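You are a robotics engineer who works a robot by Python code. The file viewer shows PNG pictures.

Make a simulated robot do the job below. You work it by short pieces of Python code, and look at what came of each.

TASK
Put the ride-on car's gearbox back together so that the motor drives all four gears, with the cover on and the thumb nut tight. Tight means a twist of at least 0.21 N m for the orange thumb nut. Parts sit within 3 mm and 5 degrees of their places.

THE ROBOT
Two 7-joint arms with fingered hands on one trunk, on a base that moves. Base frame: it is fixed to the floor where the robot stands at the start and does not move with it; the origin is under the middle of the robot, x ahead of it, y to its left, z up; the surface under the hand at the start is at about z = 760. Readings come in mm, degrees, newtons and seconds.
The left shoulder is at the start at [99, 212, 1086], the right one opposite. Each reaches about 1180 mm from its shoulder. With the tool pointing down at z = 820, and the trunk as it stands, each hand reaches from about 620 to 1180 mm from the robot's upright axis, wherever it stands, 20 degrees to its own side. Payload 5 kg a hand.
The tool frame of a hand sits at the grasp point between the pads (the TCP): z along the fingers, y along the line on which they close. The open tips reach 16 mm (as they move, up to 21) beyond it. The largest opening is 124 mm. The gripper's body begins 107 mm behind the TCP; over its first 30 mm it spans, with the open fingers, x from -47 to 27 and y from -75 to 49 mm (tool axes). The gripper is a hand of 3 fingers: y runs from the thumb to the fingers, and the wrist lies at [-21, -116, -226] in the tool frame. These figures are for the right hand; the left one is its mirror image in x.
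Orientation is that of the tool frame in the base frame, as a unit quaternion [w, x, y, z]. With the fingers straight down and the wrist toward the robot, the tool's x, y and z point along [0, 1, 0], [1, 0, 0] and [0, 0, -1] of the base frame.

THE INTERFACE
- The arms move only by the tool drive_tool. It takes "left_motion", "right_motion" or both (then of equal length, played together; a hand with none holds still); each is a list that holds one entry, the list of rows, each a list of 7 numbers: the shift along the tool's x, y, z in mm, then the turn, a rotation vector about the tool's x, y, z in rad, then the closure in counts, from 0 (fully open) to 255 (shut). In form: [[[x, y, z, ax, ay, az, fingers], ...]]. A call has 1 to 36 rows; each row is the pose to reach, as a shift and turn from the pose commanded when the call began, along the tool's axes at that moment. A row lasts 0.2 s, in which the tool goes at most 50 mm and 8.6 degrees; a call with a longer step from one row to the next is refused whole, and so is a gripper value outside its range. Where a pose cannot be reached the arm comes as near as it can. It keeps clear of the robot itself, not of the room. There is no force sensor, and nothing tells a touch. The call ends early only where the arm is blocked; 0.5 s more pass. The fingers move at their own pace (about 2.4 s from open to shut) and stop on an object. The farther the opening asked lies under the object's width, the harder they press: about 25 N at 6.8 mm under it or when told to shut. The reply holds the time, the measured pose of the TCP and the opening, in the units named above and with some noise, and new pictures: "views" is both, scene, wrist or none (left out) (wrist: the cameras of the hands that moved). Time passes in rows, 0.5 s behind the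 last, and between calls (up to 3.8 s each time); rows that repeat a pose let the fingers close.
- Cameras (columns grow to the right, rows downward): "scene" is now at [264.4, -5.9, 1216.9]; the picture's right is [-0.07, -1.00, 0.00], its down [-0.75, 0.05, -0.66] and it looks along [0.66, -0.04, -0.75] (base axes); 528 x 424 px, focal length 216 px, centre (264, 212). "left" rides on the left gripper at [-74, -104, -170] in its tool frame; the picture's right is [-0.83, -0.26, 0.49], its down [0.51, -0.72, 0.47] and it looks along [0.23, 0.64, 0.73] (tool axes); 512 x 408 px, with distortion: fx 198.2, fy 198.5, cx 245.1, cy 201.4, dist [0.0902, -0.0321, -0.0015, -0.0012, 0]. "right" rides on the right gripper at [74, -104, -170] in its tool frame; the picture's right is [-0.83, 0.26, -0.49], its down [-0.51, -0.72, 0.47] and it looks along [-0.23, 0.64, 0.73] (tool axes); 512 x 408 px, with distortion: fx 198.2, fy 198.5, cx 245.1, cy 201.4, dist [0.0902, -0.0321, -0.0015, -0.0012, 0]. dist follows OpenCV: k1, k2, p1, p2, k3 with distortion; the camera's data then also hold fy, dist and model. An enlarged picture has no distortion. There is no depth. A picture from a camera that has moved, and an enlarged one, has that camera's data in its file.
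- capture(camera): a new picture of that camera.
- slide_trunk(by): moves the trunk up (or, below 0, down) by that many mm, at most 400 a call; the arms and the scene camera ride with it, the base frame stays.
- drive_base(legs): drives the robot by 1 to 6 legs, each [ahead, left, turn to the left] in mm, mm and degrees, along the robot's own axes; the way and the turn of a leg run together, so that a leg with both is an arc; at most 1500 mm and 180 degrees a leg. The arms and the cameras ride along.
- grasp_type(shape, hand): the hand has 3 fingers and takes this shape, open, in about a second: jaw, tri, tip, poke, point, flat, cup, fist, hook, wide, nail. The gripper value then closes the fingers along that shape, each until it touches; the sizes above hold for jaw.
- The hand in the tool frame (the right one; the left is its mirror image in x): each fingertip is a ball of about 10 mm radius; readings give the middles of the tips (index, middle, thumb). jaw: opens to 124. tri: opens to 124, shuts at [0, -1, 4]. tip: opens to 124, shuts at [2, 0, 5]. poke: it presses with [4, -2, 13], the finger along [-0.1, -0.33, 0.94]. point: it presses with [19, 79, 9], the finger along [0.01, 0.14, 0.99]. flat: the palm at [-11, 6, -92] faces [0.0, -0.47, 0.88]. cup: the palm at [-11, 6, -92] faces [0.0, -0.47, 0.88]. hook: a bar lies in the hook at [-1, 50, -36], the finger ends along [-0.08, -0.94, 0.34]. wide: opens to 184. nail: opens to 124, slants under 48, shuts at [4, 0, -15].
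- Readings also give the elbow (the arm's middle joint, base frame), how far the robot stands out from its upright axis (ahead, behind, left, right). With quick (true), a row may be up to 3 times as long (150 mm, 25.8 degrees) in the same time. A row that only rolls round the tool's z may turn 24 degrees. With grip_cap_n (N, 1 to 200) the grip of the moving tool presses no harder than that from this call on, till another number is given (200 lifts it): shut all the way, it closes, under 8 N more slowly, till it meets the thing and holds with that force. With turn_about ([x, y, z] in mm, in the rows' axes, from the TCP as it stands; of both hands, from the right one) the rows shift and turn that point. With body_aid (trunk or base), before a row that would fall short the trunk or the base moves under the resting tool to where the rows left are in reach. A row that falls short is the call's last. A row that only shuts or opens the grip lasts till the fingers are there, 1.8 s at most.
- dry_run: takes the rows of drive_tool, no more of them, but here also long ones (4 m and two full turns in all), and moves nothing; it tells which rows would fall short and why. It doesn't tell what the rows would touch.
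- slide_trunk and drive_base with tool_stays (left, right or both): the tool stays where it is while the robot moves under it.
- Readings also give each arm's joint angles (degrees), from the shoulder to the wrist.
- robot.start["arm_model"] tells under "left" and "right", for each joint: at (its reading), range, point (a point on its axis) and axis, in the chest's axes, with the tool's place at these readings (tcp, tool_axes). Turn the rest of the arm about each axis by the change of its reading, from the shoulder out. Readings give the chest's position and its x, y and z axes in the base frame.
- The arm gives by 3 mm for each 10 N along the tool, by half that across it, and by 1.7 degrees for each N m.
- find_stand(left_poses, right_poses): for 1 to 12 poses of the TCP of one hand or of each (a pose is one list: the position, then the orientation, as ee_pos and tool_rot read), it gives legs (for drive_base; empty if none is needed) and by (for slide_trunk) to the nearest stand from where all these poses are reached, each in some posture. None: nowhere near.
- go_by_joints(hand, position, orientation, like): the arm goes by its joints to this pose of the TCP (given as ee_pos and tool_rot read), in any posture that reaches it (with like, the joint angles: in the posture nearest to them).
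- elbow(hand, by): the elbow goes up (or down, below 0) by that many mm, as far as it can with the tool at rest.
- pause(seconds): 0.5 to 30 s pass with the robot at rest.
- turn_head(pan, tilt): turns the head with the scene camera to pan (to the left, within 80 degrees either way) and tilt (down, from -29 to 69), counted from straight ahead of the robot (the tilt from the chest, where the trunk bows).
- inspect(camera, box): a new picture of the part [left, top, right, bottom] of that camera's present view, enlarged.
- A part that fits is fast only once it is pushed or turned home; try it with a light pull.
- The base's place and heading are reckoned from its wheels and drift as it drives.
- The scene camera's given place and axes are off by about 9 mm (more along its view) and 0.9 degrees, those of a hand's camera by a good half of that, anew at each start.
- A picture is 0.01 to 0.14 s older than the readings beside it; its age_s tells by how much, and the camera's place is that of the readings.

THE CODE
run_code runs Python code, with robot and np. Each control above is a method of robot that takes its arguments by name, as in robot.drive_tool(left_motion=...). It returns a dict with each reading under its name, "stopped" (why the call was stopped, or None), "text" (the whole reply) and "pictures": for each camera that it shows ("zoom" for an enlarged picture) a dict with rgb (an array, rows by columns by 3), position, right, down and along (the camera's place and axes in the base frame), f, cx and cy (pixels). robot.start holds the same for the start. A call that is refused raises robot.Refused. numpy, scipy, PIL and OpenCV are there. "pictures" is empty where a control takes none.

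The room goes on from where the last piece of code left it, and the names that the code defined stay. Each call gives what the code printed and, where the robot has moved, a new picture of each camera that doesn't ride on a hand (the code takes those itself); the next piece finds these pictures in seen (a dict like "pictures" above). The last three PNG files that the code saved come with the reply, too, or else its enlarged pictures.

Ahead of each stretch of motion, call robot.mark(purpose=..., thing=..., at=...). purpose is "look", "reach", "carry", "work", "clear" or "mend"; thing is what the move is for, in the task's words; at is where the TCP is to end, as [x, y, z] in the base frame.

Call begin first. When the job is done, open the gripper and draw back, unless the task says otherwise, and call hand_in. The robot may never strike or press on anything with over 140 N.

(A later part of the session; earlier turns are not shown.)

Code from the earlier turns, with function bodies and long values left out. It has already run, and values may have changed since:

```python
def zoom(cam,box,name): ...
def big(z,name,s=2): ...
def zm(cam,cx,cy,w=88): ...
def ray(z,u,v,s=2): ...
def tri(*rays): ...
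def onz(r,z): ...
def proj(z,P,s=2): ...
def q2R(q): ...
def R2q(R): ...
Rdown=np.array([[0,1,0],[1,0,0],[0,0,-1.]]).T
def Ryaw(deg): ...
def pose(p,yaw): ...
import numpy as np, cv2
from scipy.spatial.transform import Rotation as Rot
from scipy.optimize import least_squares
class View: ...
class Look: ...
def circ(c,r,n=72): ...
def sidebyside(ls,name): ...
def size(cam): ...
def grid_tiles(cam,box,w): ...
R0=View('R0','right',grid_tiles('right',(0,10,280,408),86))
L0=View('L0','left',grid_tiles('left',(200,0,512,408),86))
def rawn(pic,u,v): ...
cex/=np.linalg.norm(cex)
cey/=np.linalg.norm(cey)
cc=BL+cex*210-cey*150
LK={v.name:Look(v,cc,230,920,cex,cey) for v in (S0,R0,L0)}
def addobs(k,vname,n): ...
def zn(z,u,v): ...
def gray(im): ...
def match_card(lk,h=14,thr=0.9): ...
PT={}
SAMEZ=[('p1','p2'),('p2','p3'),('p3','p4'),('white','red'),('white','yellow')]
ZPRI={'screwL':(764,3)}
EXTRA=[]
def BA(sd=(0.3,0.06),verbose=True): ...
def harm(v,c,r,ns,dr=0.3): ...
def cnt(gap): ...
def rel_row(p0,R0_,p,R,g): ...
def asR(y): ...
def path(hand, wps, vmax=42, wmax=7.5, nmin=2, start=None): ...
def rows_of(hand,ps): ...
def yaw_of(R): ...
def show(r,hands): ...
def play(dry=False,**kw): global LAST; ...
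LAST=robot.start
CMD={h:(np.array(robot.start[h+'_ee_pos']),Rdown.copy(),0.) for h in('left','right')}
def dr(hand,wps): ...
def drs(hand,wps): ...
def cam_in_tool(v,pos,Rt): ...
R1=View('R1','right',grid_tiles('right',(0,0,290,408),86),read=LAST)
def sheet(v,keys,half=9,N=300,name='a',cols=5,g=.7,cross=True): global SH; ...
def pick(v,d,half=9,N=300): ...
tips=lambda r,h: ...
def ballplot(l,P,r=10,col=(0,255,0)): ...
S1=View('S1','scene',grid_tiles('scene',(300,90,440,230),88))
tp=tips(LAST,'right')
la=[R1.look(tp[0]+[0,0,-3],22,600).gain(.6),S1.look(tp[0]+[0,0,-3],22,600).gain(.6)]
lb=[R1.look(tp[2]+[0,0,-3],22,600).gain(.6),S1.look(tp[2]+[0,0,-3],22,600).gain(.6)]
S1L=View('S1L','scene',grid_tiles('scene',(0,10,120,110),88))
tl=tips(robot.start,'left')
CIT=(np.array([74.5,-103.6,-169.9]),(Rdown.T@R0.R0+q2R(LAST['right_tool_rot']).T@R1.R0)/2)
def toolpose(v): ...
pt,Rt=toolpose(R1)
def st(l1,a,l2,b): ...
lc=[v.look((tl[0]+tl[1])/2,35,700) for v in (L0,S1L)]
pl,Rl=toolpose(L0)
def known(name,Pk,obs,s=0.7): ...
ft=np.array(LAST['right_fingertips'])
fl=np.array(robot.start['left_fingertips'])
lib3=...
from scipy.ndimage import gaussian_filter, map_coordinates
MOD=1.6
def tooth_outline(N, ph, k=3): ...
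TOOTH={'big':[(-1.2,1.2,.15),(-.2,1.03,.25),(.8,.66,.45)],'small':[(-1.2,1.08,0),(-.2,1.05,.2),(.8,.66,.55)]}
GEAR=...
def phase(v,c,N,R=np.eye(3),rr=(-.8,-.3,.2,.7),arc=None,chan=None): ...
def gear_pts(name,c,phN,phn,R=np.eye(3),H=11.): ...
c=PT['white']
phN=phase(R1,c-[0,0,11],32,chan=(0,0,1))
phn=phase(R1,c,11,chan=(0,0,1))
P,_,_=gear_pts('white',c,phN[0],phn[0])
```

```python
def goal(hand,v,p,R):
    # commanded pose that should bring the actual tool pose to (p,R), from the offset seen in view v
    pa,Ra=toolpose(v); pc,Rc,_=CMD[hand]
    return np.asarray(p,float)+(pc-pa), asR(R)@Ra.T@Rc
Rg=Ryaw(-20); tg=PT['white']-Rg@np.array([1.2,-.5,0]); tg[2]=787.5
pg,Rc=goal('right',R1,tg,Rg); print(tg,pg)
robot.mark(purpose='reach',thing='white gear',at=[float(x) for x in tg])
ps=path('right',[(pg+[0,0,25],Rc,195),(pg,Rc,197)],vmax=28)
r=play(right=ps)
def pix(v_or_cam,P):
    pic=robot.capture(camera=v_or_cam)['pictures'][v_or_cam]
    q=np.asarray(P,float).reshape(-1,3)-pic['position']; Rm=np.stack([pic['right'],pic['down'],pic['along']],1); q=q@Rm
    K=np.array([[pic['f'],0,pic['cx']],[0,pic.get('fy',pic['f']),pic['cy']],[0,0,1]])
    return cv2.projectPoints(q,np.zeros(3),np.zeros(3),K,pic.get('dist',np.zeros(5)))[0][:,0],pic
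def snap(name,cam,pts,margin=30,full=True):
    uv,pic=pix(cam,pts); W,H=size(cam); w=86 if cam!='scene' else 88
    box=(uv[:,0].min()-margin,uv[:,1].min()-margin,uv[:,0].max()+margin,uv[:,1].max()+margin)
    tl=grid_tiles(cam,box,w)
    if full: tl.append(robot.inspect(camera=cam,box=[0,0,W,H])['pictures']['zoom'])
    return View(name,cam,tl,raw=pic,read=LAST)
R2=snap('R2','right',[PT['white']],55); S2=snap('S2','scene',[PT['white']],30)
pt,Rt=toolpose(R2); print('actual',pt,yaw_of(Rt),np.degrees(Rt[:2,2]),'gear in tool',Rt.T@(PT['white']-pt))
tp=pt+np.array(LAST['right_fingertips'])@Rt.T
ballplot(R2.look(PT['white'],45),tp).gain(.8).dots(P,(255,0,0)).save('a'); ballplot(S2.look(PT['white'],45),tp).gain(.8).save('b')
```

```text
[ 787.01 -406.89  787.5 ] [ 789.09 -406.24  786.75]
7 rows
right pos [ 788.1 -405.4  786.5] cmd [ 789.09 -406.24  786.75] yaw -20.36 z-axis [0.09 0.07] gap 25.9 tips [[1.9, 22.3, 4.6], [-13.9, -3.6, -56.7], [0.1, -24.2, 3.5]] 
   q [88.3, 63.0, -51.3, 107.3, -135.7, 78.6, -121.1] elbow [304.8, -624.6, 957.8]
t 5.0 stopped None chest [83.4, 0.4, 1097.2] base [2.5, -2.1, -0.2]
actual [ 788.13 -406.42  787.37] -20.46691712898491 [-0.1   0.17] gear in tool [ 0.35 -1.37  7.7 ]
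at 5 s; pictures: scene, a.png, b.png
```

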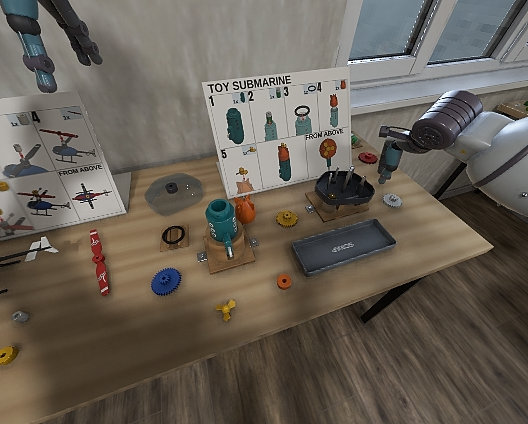

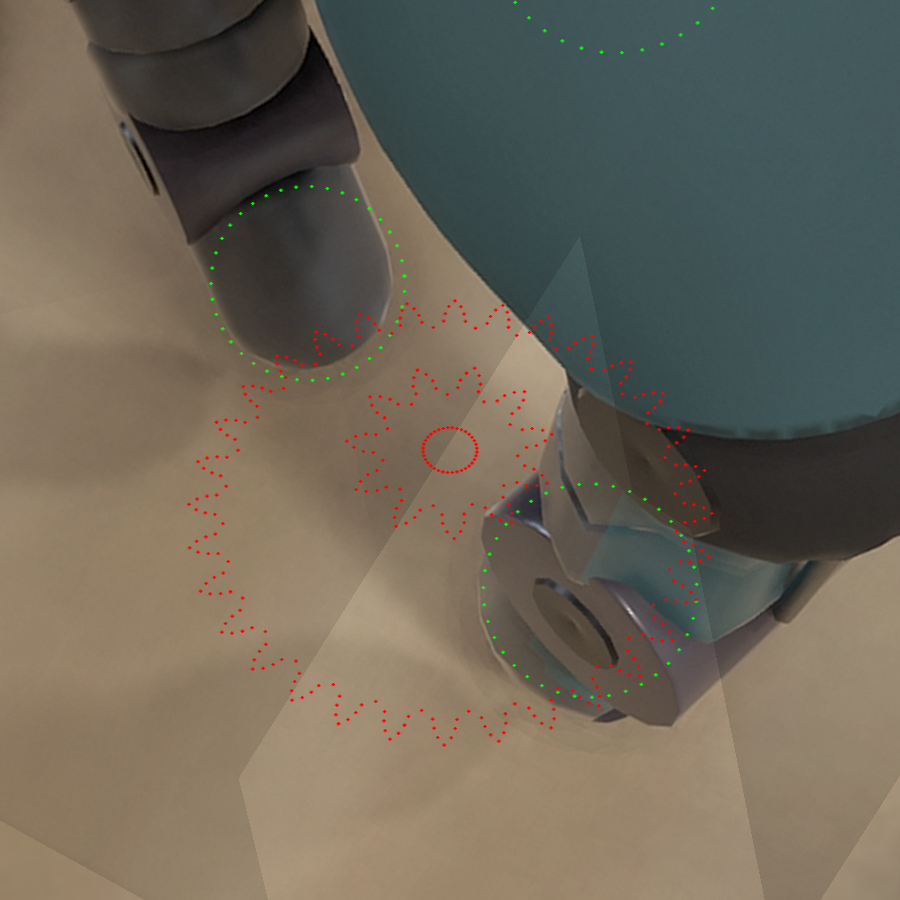

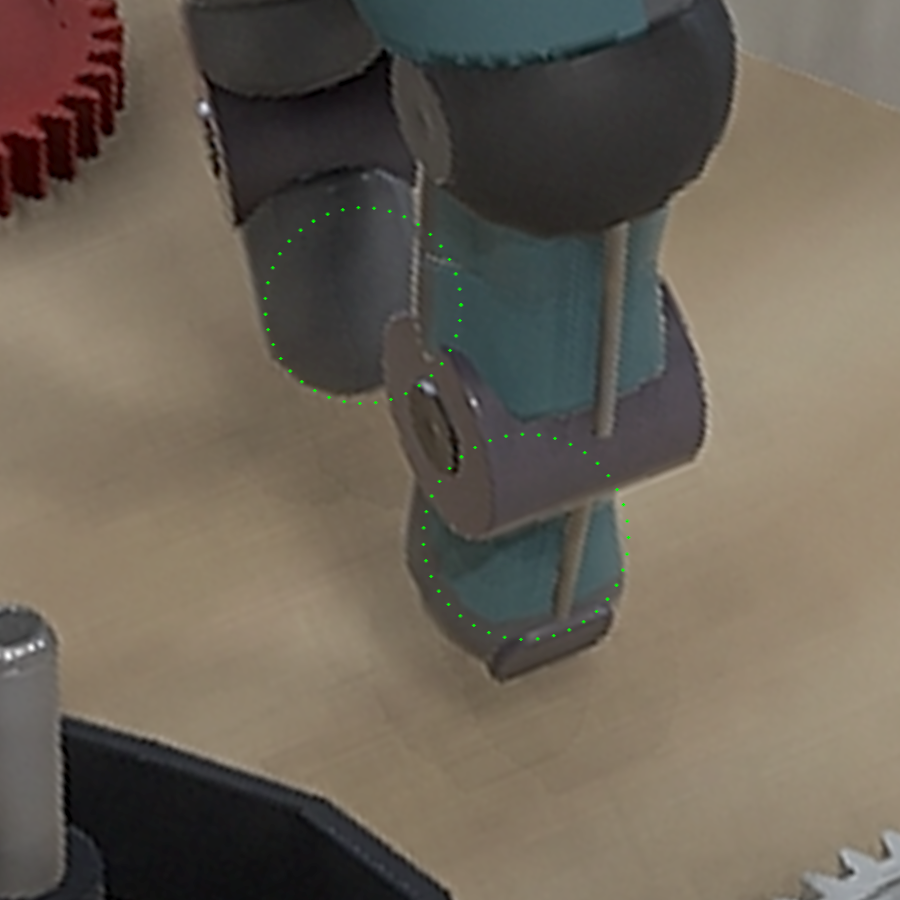

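```python
print(LAST['text'])
big(zm('scene',385,185,88),'a'); big(R2.raw,'b'); big(zm('scene',393,201,44),'c')
```

```text
clock: 5.0
left_ee_pos: [730.4, 294.8, 1098.4]
left_tool_rot: [0.0, 0.707, 0.707, 0.0]
left_finger_gap: 123.5
left_shape: jaw
left_fingertips: [[-8.7, 71.1, 4.6], [16.4, 70.9, 5.6], [-0.2, -72.2, 1.4]]
left_joint angles: [103.3, 43.9, -24.4, 111.7, 56.3, -115.1, 36.0]
left_elbow: [438.6, 533.8, 978.7]
right_ee_pos: [788.1, -405.4, 786.5]
right_tool_rot: [0.0, 0.821, 0.571, 0.001]
right_finger_gap: 25.9
right_shape: tip
right_fingertips: [[1.9, 22.3, 4.6], [-13.9, -3.6, -56.7], [0.1, -24.2, 3.5]]
right_joint angles: [88.3, 63.0, -51.3, 107.3, -135.7, 78.6, -121.1]
right_elbow: [304.8, -624.6, 957.8]
right joints allow a turn about the tool's z of: [300.0, -40.0]
trunk travel left (down, up): [-275.0, 288.0]
robot x, y, heading: [2.5, -2.1, -0.2]
stands out: [847.0, 297.0, 629.0, 718.0]
chest position: [83.4, 0.4, 1097.2]
chest axes: [[0.8076, 0.0, -0.5898], [0.0, 1.0, 0.0001], [0.5898, -0.0001, 0.8076]]
head pan, tilt: [-3.9, 48.5]
at 5 s; pictures: a.png, b.png, c.png
```

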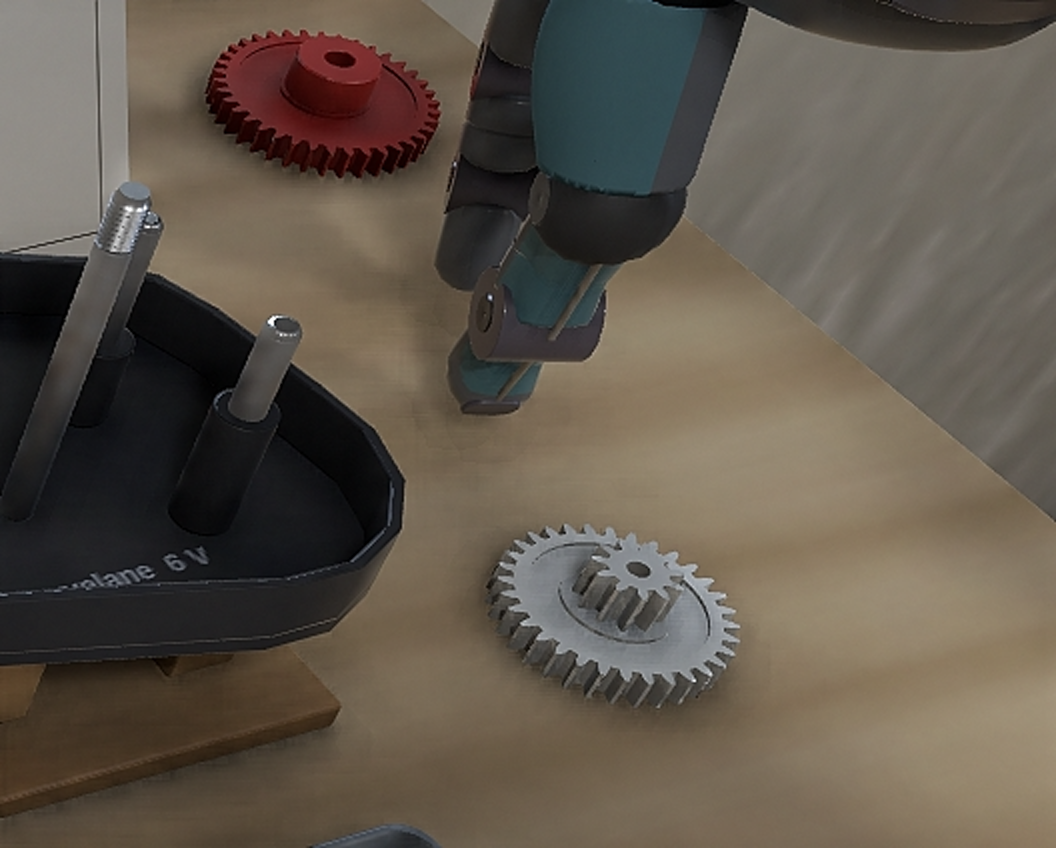

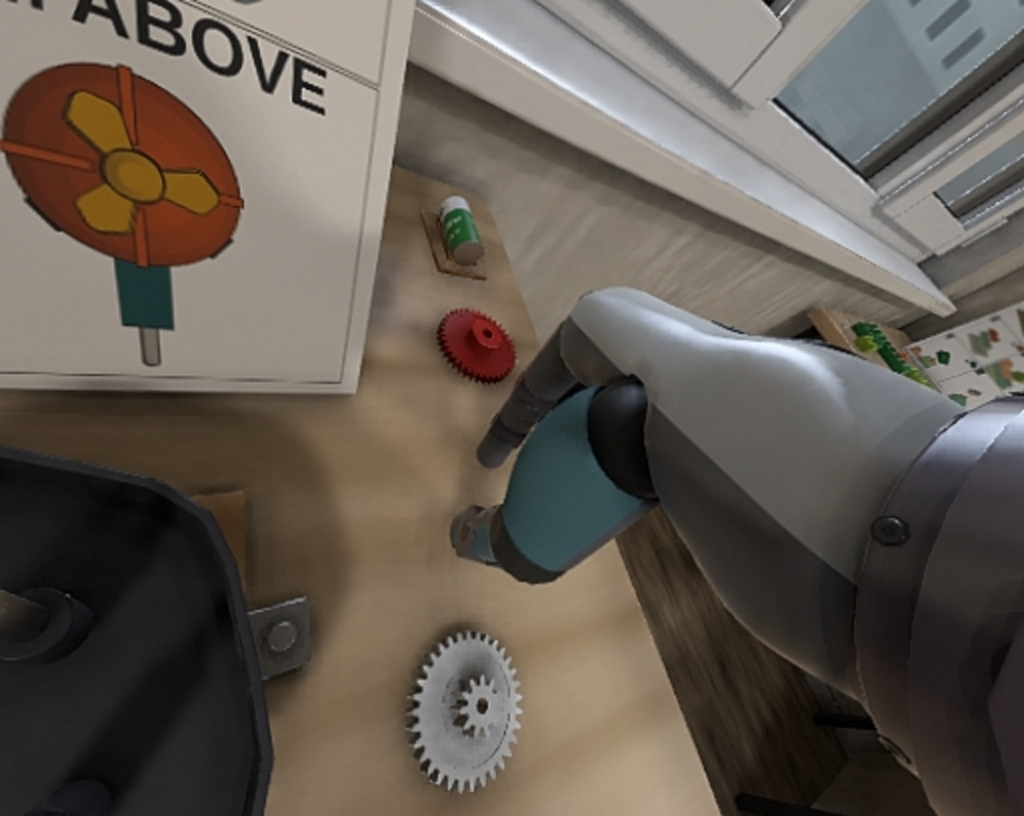

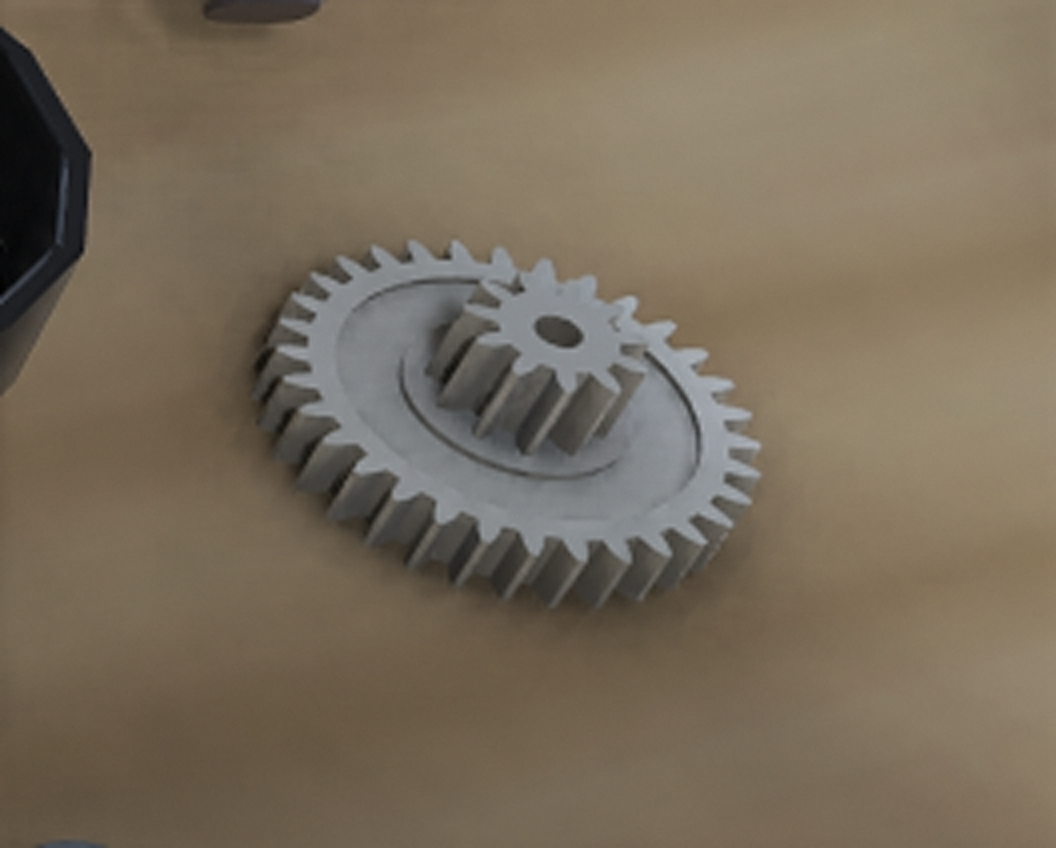

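```python
w0=PT['white'].copy()
c=onz(S2.ray(rawn(S2.raw,394.0,199.0)),779.7); print(c)
R2b=snap('R2b','right',[c,PT['p4'],PT['red']],50); S2b=snap('S2b','scene',[c],25)
sidebyside([R2b.top(c,45,750),S2b.top(c,45,750)],'a')
```

```text
[ 688.37 -398.32  779.7 ]
at 5 s; pictures: a.png
```

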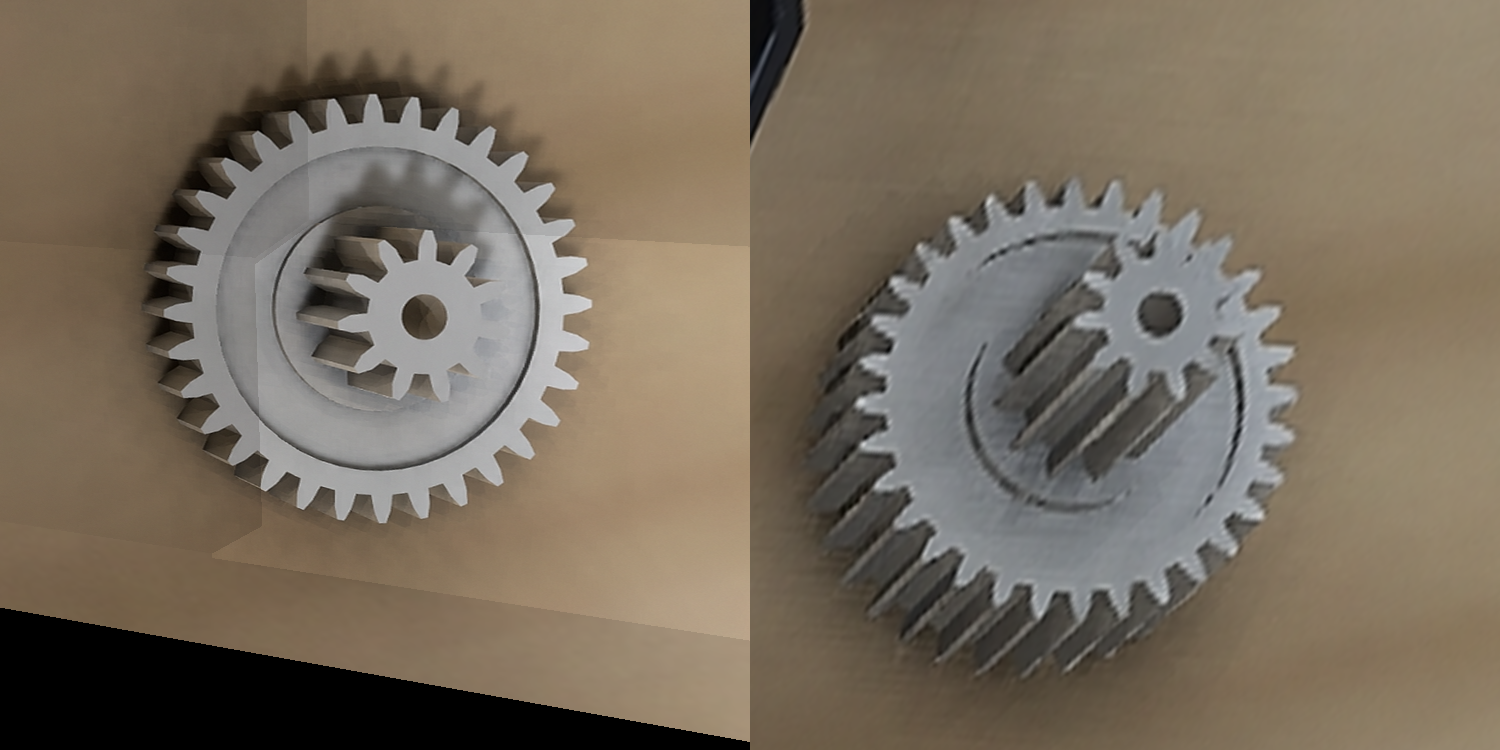

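```python
lib4=r'''
def edge_search(v,P,Nn,rng,col,tol,step=0.05):
    t=np.arange(-rng-.3,rng+.301,step)
    im=v.sample(P[:,None,:]+t[None,:,None]*Nn[:,None,:]).astype(float)
    g=gaussian_filter(im,(0,0.12/step,0),order=(0,1,0))/step
    m=np.linalg.norm(g,axis=2); k=int(round(.3/step)); m[:,:k]=0; m[:,-k:]=0
    ins=np.roll(im,k,axis=1)
    ok=colour_ok(ins,col,tol); m=m*ok*np.exp(-.5*(t/rng)**2)[None]
    i=np.clip(m.argmax(1),1,len(t)-2); r=np.arange(len(P)); mm=np.linalg.norm(g,axis=2)
    a,b,c=mm[r,i-1],mm[r,i],mm[r,i+1]
    good=(m[r,i]>12)&(b>=a)&(b>=c)
    s=t[i]+step*np.clip(.5*(a-c)/np.where(good,a-2*b+c-1e-9,1),-1,1)
    return s,good,b
def colour_ok(im,col,tol):
    col=np.asarray(col,float); s=im.sum(-1,keepdims=True)+1e-6
    return (np.linalg.norm(im/s-col/col.sum(),axis=-1)<tol)&(s[...,0]>col.sum()*.6)&(s[...,0]<col.sum()*1.6)
def fit_model(views,P0,N0,c,R,free=(0,1,2,3,4,5),rngs=(1.,.7,.5,.35,.3),tol=.05,cols=None,vis=None,prior=None,verbose=True):
    # P0,N0: model edge points/outward normals in the part frame; returns pose c,R
    c=np.array(c,float); R=R.copy(); free=list(free)
    for rng in rngs:
        P=c+P0@R.T; Nn=N0@R.T; data=[]
        for v in views:
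            col=cols[v.name] if cols and v.name in cols else np.median(v.sample((P-Nn*.5)[:,None])[:,0],0)
            s,good,b=edge_search(v,P,Nn,rng,col,tol)
            if vis is not None: good&=vis(v,P,P0)
            Q=P+Nn*s[:,None]; T=np.cross(Nn,R[:,2]); n0=v.norm(Q); tn=v.norm(Q+T*.1)-n0; tn/=np.linalg.norm(tn,axis=1,keepdims=True)
            data.append((v,good,n0[good],np.c_[-tn[good,1],tn[good,0]],v.pose()))
        def f(y,parts=False):
            x=np.zeros(6); x[free]=y; Pn=c+x[:3]+P0@(Rot.from_rotvec(np.radians(x[3:])).as_matrix()@R).T
            r=[((v.norm(Pn[g],ps)-n0)*nn).sum(1)*1200 for v,g,n0,nn,ps in data]
            return r if parts else np.concatenate(r)
        s=least_squares(f,np.zeros(len(free)),loss='cauchy',f_scale=.6)
        x=np.zeros(6); x[free]=s.x; c=c+x[:3]; R=Rot.from_rotvec(np.radians(x[3:])).as_matrix()@R
    if verbose:
        sg=np.sqrt(np.diag(np.linalg.inv(s.jac.T@s.jac)))*.6
        print('fit',[(d[0].name,int(d[1].sum()),round(float(np.median(np.abs(r))),2) if len(r) else None) for d,r in zip(data,f(s.x,True))],'c',c,'tilt',np.degrees(R[:2,2]),'yaw %.2f'%np.degrees(np.arctan2(R[1,0],R[0,0])),'sd',sg)
    return c,R
def Rz(d): return Rot.from_euler('z',d,degrees=True).as_matrix()
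'''
open('lib4.py','w').write(lib4); exec(lib4)
GM={}; GM['white']=gear_pts('white',(0,0,0),0,-3.7)
P0_,N0_,K_=GM['white']
cw=c+[7.2,-5.2,0]
for vs in([R2b],[S2b]):
    fit_model(vs,P0_,N0_,cw+([0,-.7,0] if vs[0] is R2b else [0,.7,0]),Rz(1.3),free=(0,1,5),tol=.03)
fit_model([R2b],P0_,N0_,cw+[0,-.7,0],Rz(1.3),tol=.03)
fit_model([R1],P0_,N0_,w0,Rz(0.2),tol=.03)
fit_model([R1,S1],P0_,N0_,w0,Rz(0.2),tol=.03)
LK['R2b']=Look(R2b,cc,230,920,cex,cey); match_card(LK['R2b'])
sheet(R2b,['p3','p4','red'],cols=3,name='a')
```

```text
fit [('R2b', 315, 0.35)] c [ 695.3  -404.26  779.7 ] tilt [0. 0.] yaw 1.25 sd [0.01 0.01 0.03]
fit [('S2b', 125, 0.07)] c [ 695.68 -402.54  779.7 ] tilt [0. 0.] yaw 1.14 sd [0.06 0.05 0.11]
fit [('R2b', 312, 0.27)] c [ 695.4  -403.87  780.43] tilt [0.2  0.03] yaw 1.19 sd [0.02 0.06 0.12 0.07 0.07 0.03]
fit [('R1', 272, 0.17)] c [ 786.51 -405.1   781.15] tilt [0.03 0.1 ] yaw 0.03 sd [0.08 0.11 0.32 0.12 0.13 0.05]
fit [('R1', 236, 0.14), ('S1', 40, 0.11)] c [ 786.73 -405.45  780.13] tilt [-0.11  0.19] yaw 0.04 sd [0.04 0.04 0.11 0.11 0.12 0.05]
R2b inl 38 matched 12
at 5 s; pictures: a.png
```

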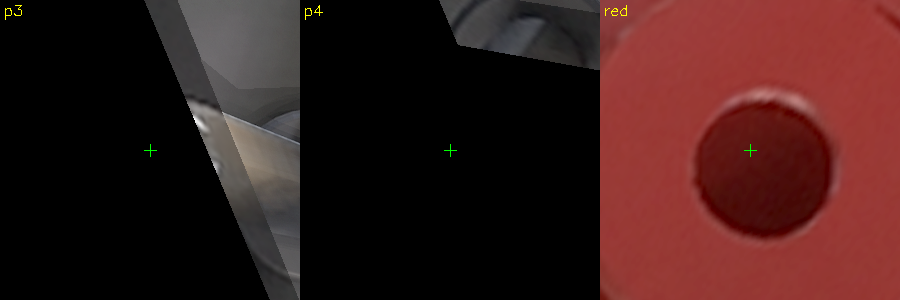

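```python
pick(R2b,dict(red=(164,169)))
addobs('white2','R2b',R2b.norm([695.3,-404.26,779.7])); addobs('white2','S2b',S2b.norm([695.68,-402.54,779.7]))
SAMEZ.append(('white','white2'))
# scene views share the same head pose: tie them to the scene by the red gear and pin 4
sheet(S2b,['p4','red','stud'],cols=3,name='a')
BA(sd=(0.45,0.08))
```

```text
scene [-6.68 -9.31 14.89 -0.02  0.21 -0.12] +- [1.16 1.18 0.91 0.12 0.09 0.08]
right [ 6.5  -2.2  -8.6  -0.01 -0.21 -0.28] +- [0.69 0.67 0.69 0.1  0.09 0.09]
left [ 1.88 -2.13  5.32  0.33 -0.11  0.07] +- [0.86 0.76 1.23 0.13 0.13 0.1 ]
L0 76 rms 0.12 d [ 0.04 -0.05  0.07  0.02 -0.01  0.  ] []
R0 119 rms 0.15 d [ 0.19  0.13 -0.22 -0.1   0.04  0.04] []
R1 27 rms 0.22 d [ 0.24  0.05  0.44  0.03 -0.02 -0.02] []
R2b 14 rms 0.14 d [-0.28 -0.23 -0.33  0.07 -0.02 -0.04] []
S0 58 rms 0.19 d [-0.05 -0.08  0.06 -0.01 -0.01 -0.01] []
S1 14 rms 0.59 d [-0.08 -0.    0.09  0.   -0.01  0.01] []
S1L 2 rms 0.48 d [-0.02 -0.01 -0.06  0.01 -0.02 -0.  ] []
S2b 1 rms 0.08 d [ 0.09  0.02 -0.05 -0.    0.04  0.01] []
p1 [ 705.05 -202.5   866.51] [0.59 0.51 0.75]
p2 [ 731.01 -227.94  866.54] [0.6  0.51 0.73]
p3 [ 724.87 -266.41  866.7 ] [0.55 0.5  0.71]
p4 [ 687.75 -282.26  866.7 ] [0.56 0.52 0.72]
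stud [ 692.28 -241.58  898.95] [0.58 0.52 0.77]
motor [ 671.22 -206.15  822.24] [0.61 0.53 0.84]
p1b [ 705.11 -202.56  813.16] [0.62 0.52 0.85]
studb [ 692.22 -241.35  812.74] [0.61 0.54 0.85]
p2b [ 730.96 -227.98  823.02] [0.63 0.52 0.83]
p4b [ 687.41 -282.01  843.54] [0.6  0.55 0.82]
screwL [ 681.12 -159.71  766.41] [0.66 0.53 0.91]
white [ 787.07 -406.03  779.36] [0.66 0.61 0.81]
red [ 907.05 -414.7   779.41] [0.8  0.66 0.85]
yellow [648.72 -88.85 779.25] [0.65 0.54 0.81]
cover [740.36 220.11 817.99] [0.91 0.53 1.  ]
Ridx [ 812.77 -413.91  895.13] [0.56 0.53 0.58]
Rthumb [ 751.48 -388.94  896.64] [0.55 0.55 0.66]
Lmid [ 800.7   311.79 1092.99] [0.52 0.5  0.5 ]
Lidx [ 800.5   287.25 1094.51] [0.51 0.47 0.49]
white2 [ 695.62 -404.    779.37] [0.66 0.76 0.88]
at 5 s; pictures: a.png
```

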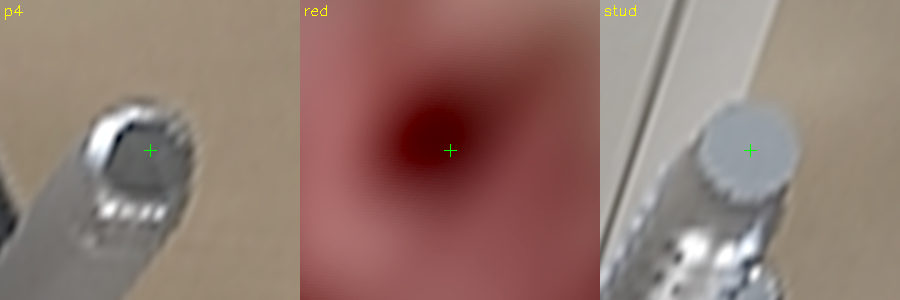

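```python
def toolpose(v):
    c,Rc=CIT
    if v.cam=='left':
        M=np.diag([-1,1,1.]); c=M@c; Rc=M@Rc@M
    # the view's own small correction counts as a correction of the tool pose
    Rcam=v.R0@Rot.from_rotvec(np.radians(v.d[3:])).as_matrix(); pcam=v.p0+v.R0@v.d[:3]
    Rt=Rcam@Rc.T; U,_,Vt=np.linalg.svd(Rt); Rt=U@Vt
    return pcam-Rt@c,Rt
print(toolpose(R2b)[0],toolpose(R1)[0])
Rg=Ryaw(-19); tg=PT['white2']-Rg@np.array([1.1,-.8,0]); tg[2]=800
pg,Rc=goal('right',R2b,tg,Rg); p0=CMD['right'][0]
robot.mark(purpose='mend',thing='white gear',at=[float(x) for x in tg])
ps=path('right',[(p0+[-8,0,18],Rc,186),((p0+pg)/2*[1,1,0]+[0,0,814],Rc,184),(pg+[5,0,8],Rc,184),(pg,Rc,184)],vmax=24)
r=play(right=ps)
R3=snap('R3','right',[PT['white2']],55); S3=snap('S3','scene',[PT['white2']],28)
pt,Rt=toolpose(R3); print('actual',pt,yaw_of(Rt),np.degrees(Rt[:2,2]))
c,Rw=fit_model([R3],P0_,N0_,PT['white2'],Rz(1.2),free=(0,1,5),tol=.03)
print('gear in tool',Rt.T@(c-pt))
tp=pt+np.array(LAST['right_fingertips'])@Rt.T
sidebyside([ballplot(R3.look(c,45,750),tp).gain(.8).dots(c+P0_@Rw.T,(255,0,0)),ballplot(S3.look(c,45,750),tp).gain(.8)],'a')
```

```text
[ 788.43 -405.89  787.64] [ 783.2  -402.99  900.52]
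7 rows
right pos [ 697.2 -405.9  798.9] cmd [ 696.67 -405.65  799.12] yaw -18.64 z-axis [ 0.17 -0.44] gap 32.2 tips [[1.4, 25.6, 4.9], [-13.9, -3.6, -56.7], [0.4, -27.7, 3.9]] 
   q [83.6, 73.3, -49.7, 121.0, -133.5, 77.6, -116.0] elbow [233.8, -662.2, 991.1]
t 6.9 stopped None chest [83.4, 0.4, 1097.2] base [2.5, -2.1, -0.2]
actual [ 696.74 -404.9   799.52] -18.757224177575235 [ 0.13 -0.35]
fit [('R3', 189, 0.18)] c [ 695.07 -402.72  779.37] tilt [0. 0.] yaw 1.25 sd [0.02 0.02 0.04]
gear in tool [ 1.63 -2.36 20.13]
at 7 s; pictures: scene, a.png
```

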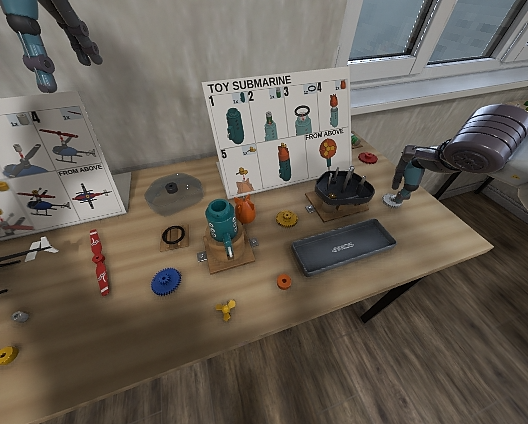

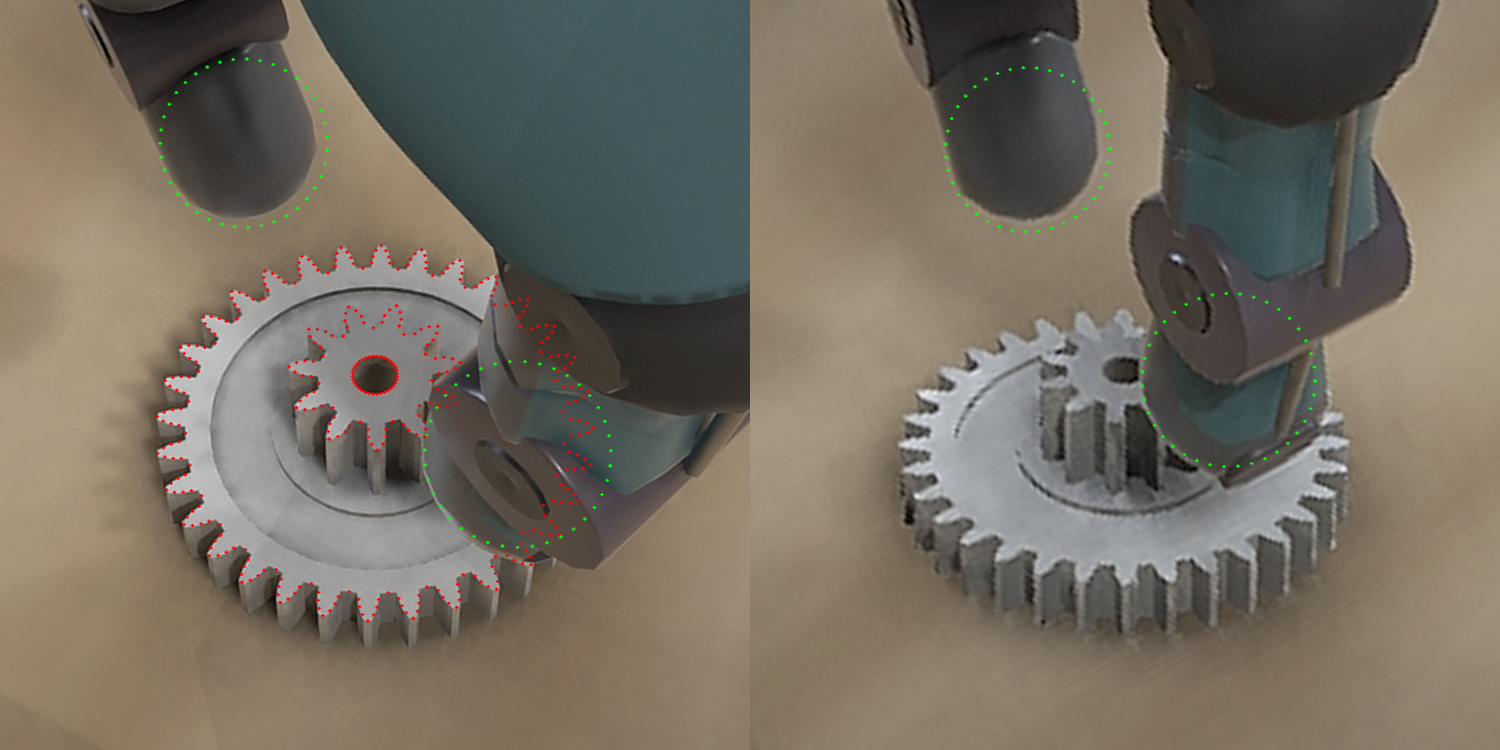

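```python
d=Rt@(np.array([1.63,-2.36,20.13])-np.array([1.1,-.8,5.7]))
p0,Rc,g=CMD['right']; pg=p0+d
robot.mark(purpose='reach',thing='white gear',at=[float(x) for x in pt+d])
ps=[(p0+d*[1,1,.45],Rc,g),(p0+d*[1,1,.85],Rc,g),(pg,Rc,g),(pg,Rc,255),(pg,Rc,255)]
r=play(right=ps,grip_cap_n=12)
R4=snap('R4','right',[PT['white2']],50); S4=snap('S4','scene',[PT['white2']],28)
pt,Rt=toolpose(R4); print('actual',pt,yaw_of(Rt),np.degrees(Rt[:2,2]))
c4,Rw4=fit_model([R4],P0_,N0_,c,Rw,tol=.03,rngs=(1.5,1,.7,.5,.35,.3))
print('gear in tool',Rt.T@(c4-pt))
sidebyside([R4.look(c4,45,750).gain(.8).dots(c4+P0_@Rw4.T,(255,0,0)),S4.look(c4,45,750).gain(.8)],'a')
```

```text
5 rows
right pos [ 694.9 -404.9  785.8] cmd [ 695.4  -404.73  784.68] yaw -18.64 z-axis [ 0.11 -0.35] gap 13.4 tips [[3.3, 15.8, 5.4], [-13.2, -4.0, -64.9], [-0.1, -18.3, 3.2]] 
   q [83.8, 73.9, -51.8, 121.1, -134.3, 76.1, -114.9] elbow [233.1, -661.1, 996.2]
t 9.4 stopped None chest [83.2, 0.6, 1096.8] base [2.5, -2.1, -0.2]
actual [ 694.15 -405.19  787.11] -18.64235705605324 [ 0.13 -0.3 ]
fit [('R4', 57, 0.29)] c [ 696.64 -404.35  774.43] tilt [3.05 2.31] yaw 0.94 sd [0.18 0.24 0.48 0.25 0.22 0.12]
gear in tool [ 1.64  2.04 12.68]
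at 9 s; pictures: scene, a.png
```

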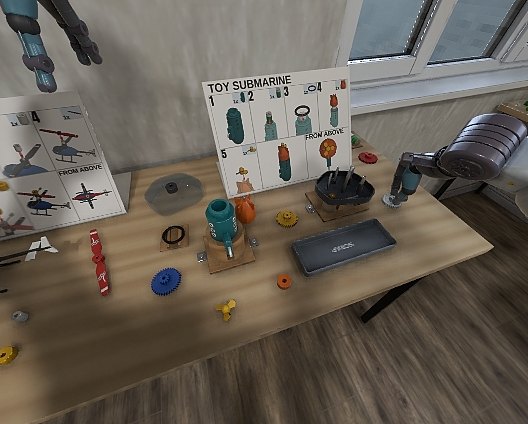

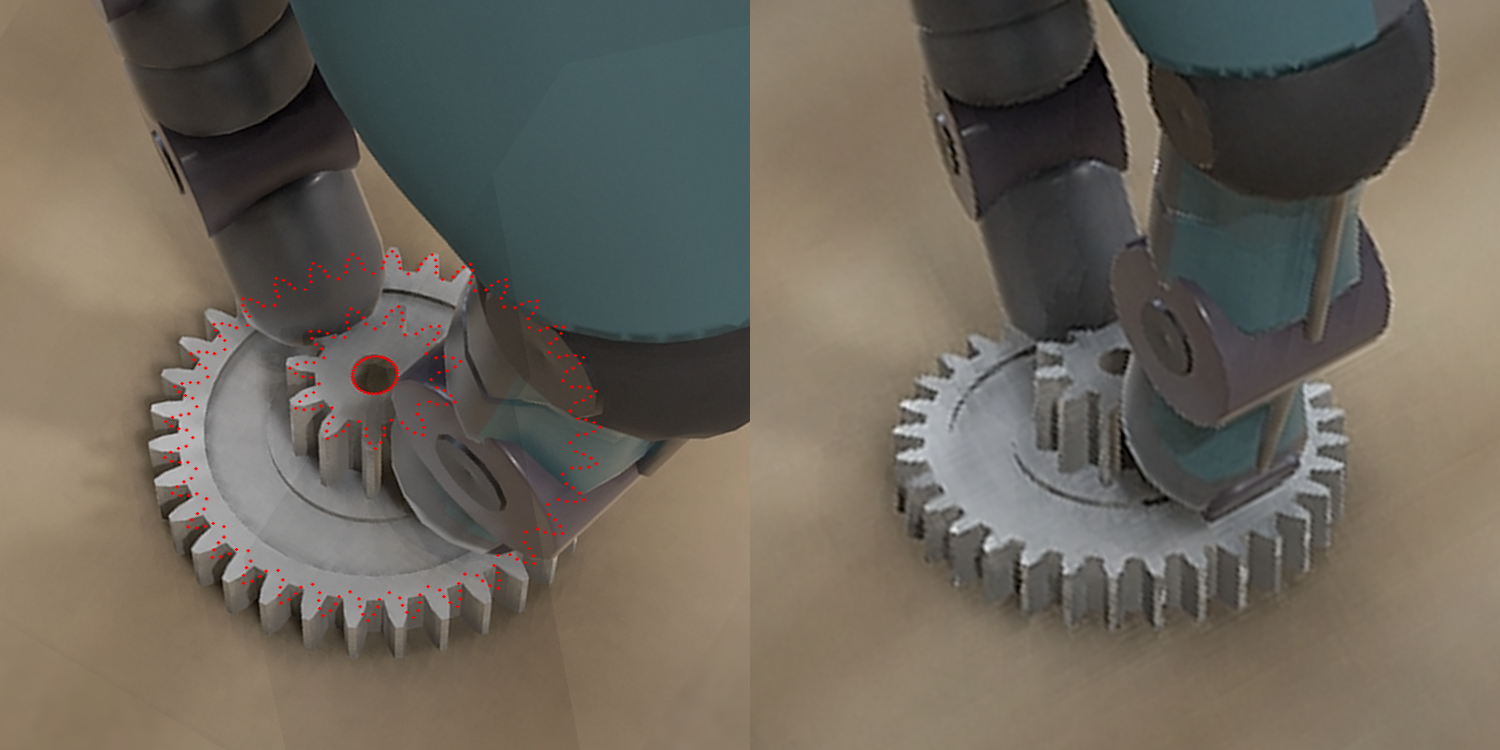

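```python
def coarse(v,P0,N0,c,R,col,tol=.03,dxy=3,st=.4,yaws=np.arange(-6,6.1,1)):
    best=(-1,)
    for yw in yaws:
        Rr=Rz(yw)@R; P=c+P0@Rr.T; Nn=N0@Rr.T
        g=np.arange(-dxy,dxy+.01,st); D=np.stack(np.meshgrid(g,g,[0.]),-1).reshape(-1,3)
        a=v.sample(P[None]-Nn[None]*.3+D[:,None]).astype(float); b=v.sample(P[None]+Nn[None]*.3+D[:,None]).astype(float)
        s=(np.minimum(np.linalg.norm(a-b,axis=-1),60)*colour_ok(a,col,tol)).mean(1); i=s.argmax()
        if s[i]>best[0]: best=(s[i],c+D[i],Rr)
    return best[1:]
def topcol(v,c,R,r,dz=-11): return np.median(v.sample((c+circ((0,0,dz),r)@R.T)[:,None])[:,0],0)
col=np.array([150,150,150.])
c4,Rw4=coarse(R4,P0_,N0_,c,Rw,col)
c4,Rw4=fit_model([R4],P0_,N0_,c4,Rw4,tol=.03,free=(0,1,5),cols={'R4':col},rngs=(.7,.5,.35,.3))
c5,Rw5=fit_model([R4],P0_,N0_,c4,Rw4,tol=.03,cols={'R4':col},rngs=(.5,.35,.3))
print('gear in tool',Rt.T@(c4-pt),Rt.T@(c5-pt))
cs,Rs=coarse(S4,P0_,N0_,c,Rw,col); cs,Rs=fit_model([S4],P0_,N0_,cs,Rs,tol=.04,free=(0,1,5),cols={'S4':col},rngs=(.7,.5,.35,.3))
tp=pt+np.array(LAST['right_fingertips'])@Rt.T
sidebyside([ballplot(R4.look(c4,30,750),tp).gain(.8).dots(c4+P0_@Rw4.T,(255,0,0)),ballplot(S4.look(c4,30,750),tp).gain(.8).dots(cs+P0_@Rs.T,(255,0,0))],'a')
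```

```text
fit [('R4', 102, 0.26)] c [ 694.77 -401.61  779.37] tilt [0. 0.] yaw -0.93 sd [0.02 0.03 0.05]
fit [('R4', 148, 0.23)] c [ 693.89 -400.67  781.43] tilt [0.14 0.12] yaw -1.04 sd [0.09 0.1  0.22 0.14 0.13 0.06]
gear in tool [ 3.62 -0.58  7.72] [ 4.22 -1.71  5.66]
fit [('S4', 65, 0.07)] c [ 694.14 -401.27  779.37] tilt [0. 0.] yaw -1.30 sd [0.08 0.07 0.16]
at 9 s; pictures: a.png
```

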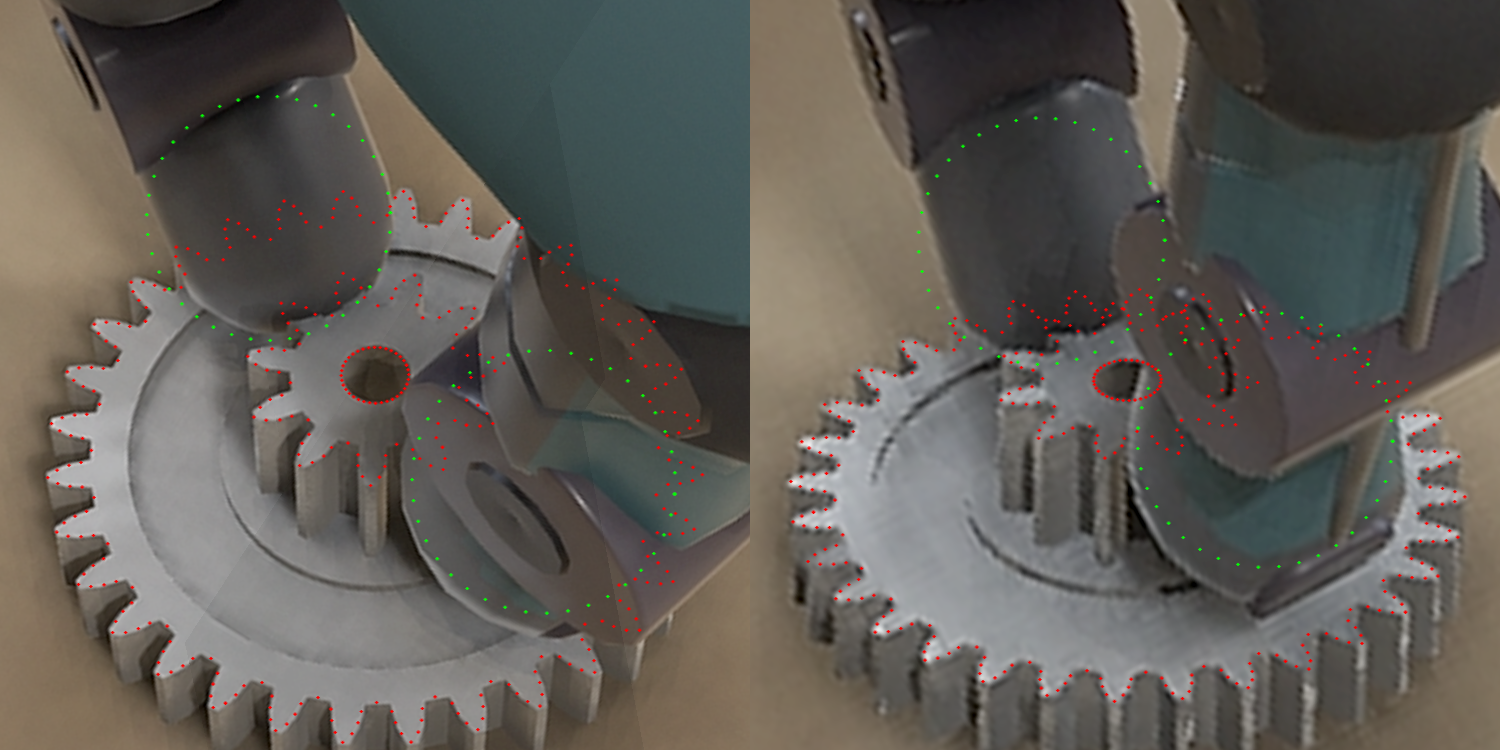

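```python
robot.mark(purpose='carry',thing='white gear',at=[705,-205,835])
p0,Rc,g=CMD['right']
ps=[(p0+[0,0,z],Rc,255) for z in (4,12,22,32,38)]
r=play(right=ps)
pt0,Rt0=pt,Rt; inh=(Rt0.T@(c5-pt0),Rt0.T@Rw5)
R5=snap('R5','right',[np.array(LAST['right_ee_pos'])-[0,0,10]],45)
pt,Rt=toolpose(R5); c=pt+Rt@inh[0]; Rw=Rt@inh[1]
S5=snap('S5','scene',[c],28)
sidebyside([R5.look(c,40,750).gain(.8).dots(c+P0_@Rw.T,(255,0,0)),S5.look(c,40,750).gain(.8).dots(c+P0_@Rw.T,(255,0,0))],'a')
```

```text
5 rows
right pos [ 695.8 -405.9  822.5] cmd [ 695.4  -404.73  822.68] yaw -18.64 z-axis [ 0.17 -0.44] gap 0.0 tips [[2.8, 8.0, 6.7], [-13.5, -3.9, -56.7], [-0.2, -10.0, 3.1]] 
   q [86.3, 73.9, -50.0, 121.6, -131.3, 79.2, -116.6] elbow [234.8, -662.7, 1002.1]
t 10.9 stopped None chest [83.4, 0.5, 1096.7] base [2.5, -2.1, -0.2]
at 11 s; pictures: scene, a.png
```

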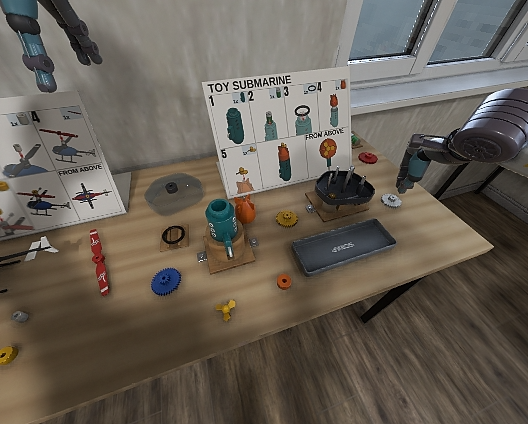

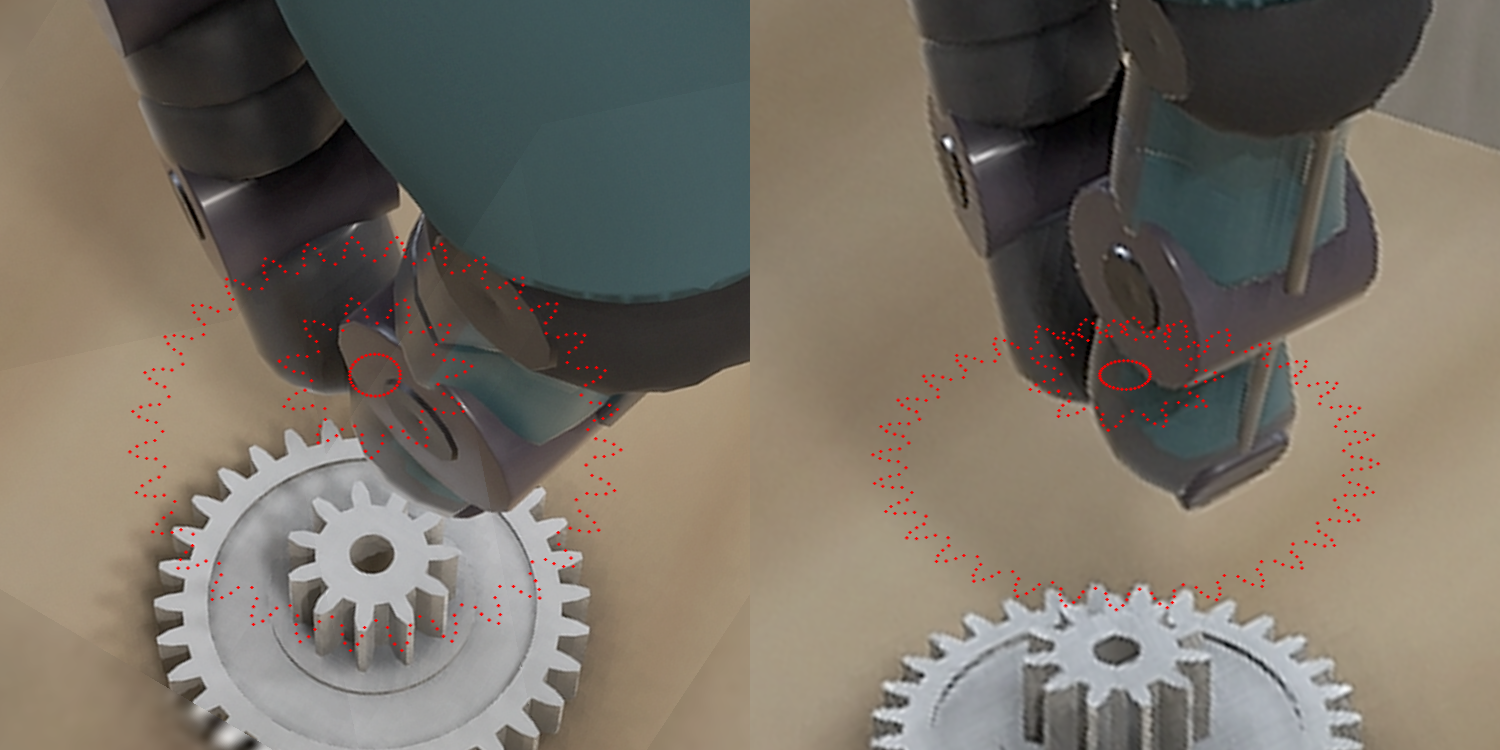

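```python
robot.mark(purpose='mend',thing='white gear',at=[695,-403,800])
r=robot.grasp_type(shape='nail',hand='right'); LAST=r; show(r,['right'])
p0,Rc,g=CMD['right']; CMD['right']=(p0,Rc,0.)
ps=[(p0+[0,0,-z],Rc,186) for z in (1,3,6,9,12,14,15,15)]
r=play(right=ps,grip_cap_n=5)
R6=snap('R6','right',[np.array(LAST['right_ee_pos'])-[0,0,10]],60)
pt,Rt=toolpose(R6)
S6=snap('S6','scene',[pt-[0,0,10]],30)
tp=pt+np.array(LAST['right_fingertips'])@Rt.T
ballplot(R6.look(pt,55,900),tp).gain(.7).save('a');ballplot(S6.look(pt,55,900),tp).gain(.7).save('b')
```

```text
right pos [ 695.8 -405.9  822.2] cmd [ 695.4  -404.73  822.68] yaw -18.64 z-axis [ 0.17 -0.44] gap 113.9 tips [[0.4, 66.4, 4.6], [-13.5, -3.9, -56.7], [-0.9, -68.8, 2.7]] 
   q [86.3, 73.9, -50.0, 121.6, -131.3, 79.2, -116.6] elbow [234.8, -662.7, 1002.1]
t 11.8 stopped None chest [83.4, 0.5, 1096.7] base [2.5, -2.1, -0.2]
8 rows
right pos [ 695.9 -406.5  806.9] cmd [ 695.4  -404.73  807.68] yaw -18.64 z-axis [ 0.17 -0.44] gap 36.3 tips [[3.9, 27.8, -13.4], [-13.5, -3.9, -56.7], [3.2, -30.0, -17.0]] 
   q [85.2, 73.8, -50.5, 121.3, -132.5, 78.1, -116.1] elbow [234.0, -661.9, 997.4]
t 13.9 stopped None chest [83.4, 0.5, 1096.7] base [2.5, -2.1, -0.2]
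at 14 s; pictures: scene, a.png, b.png
```

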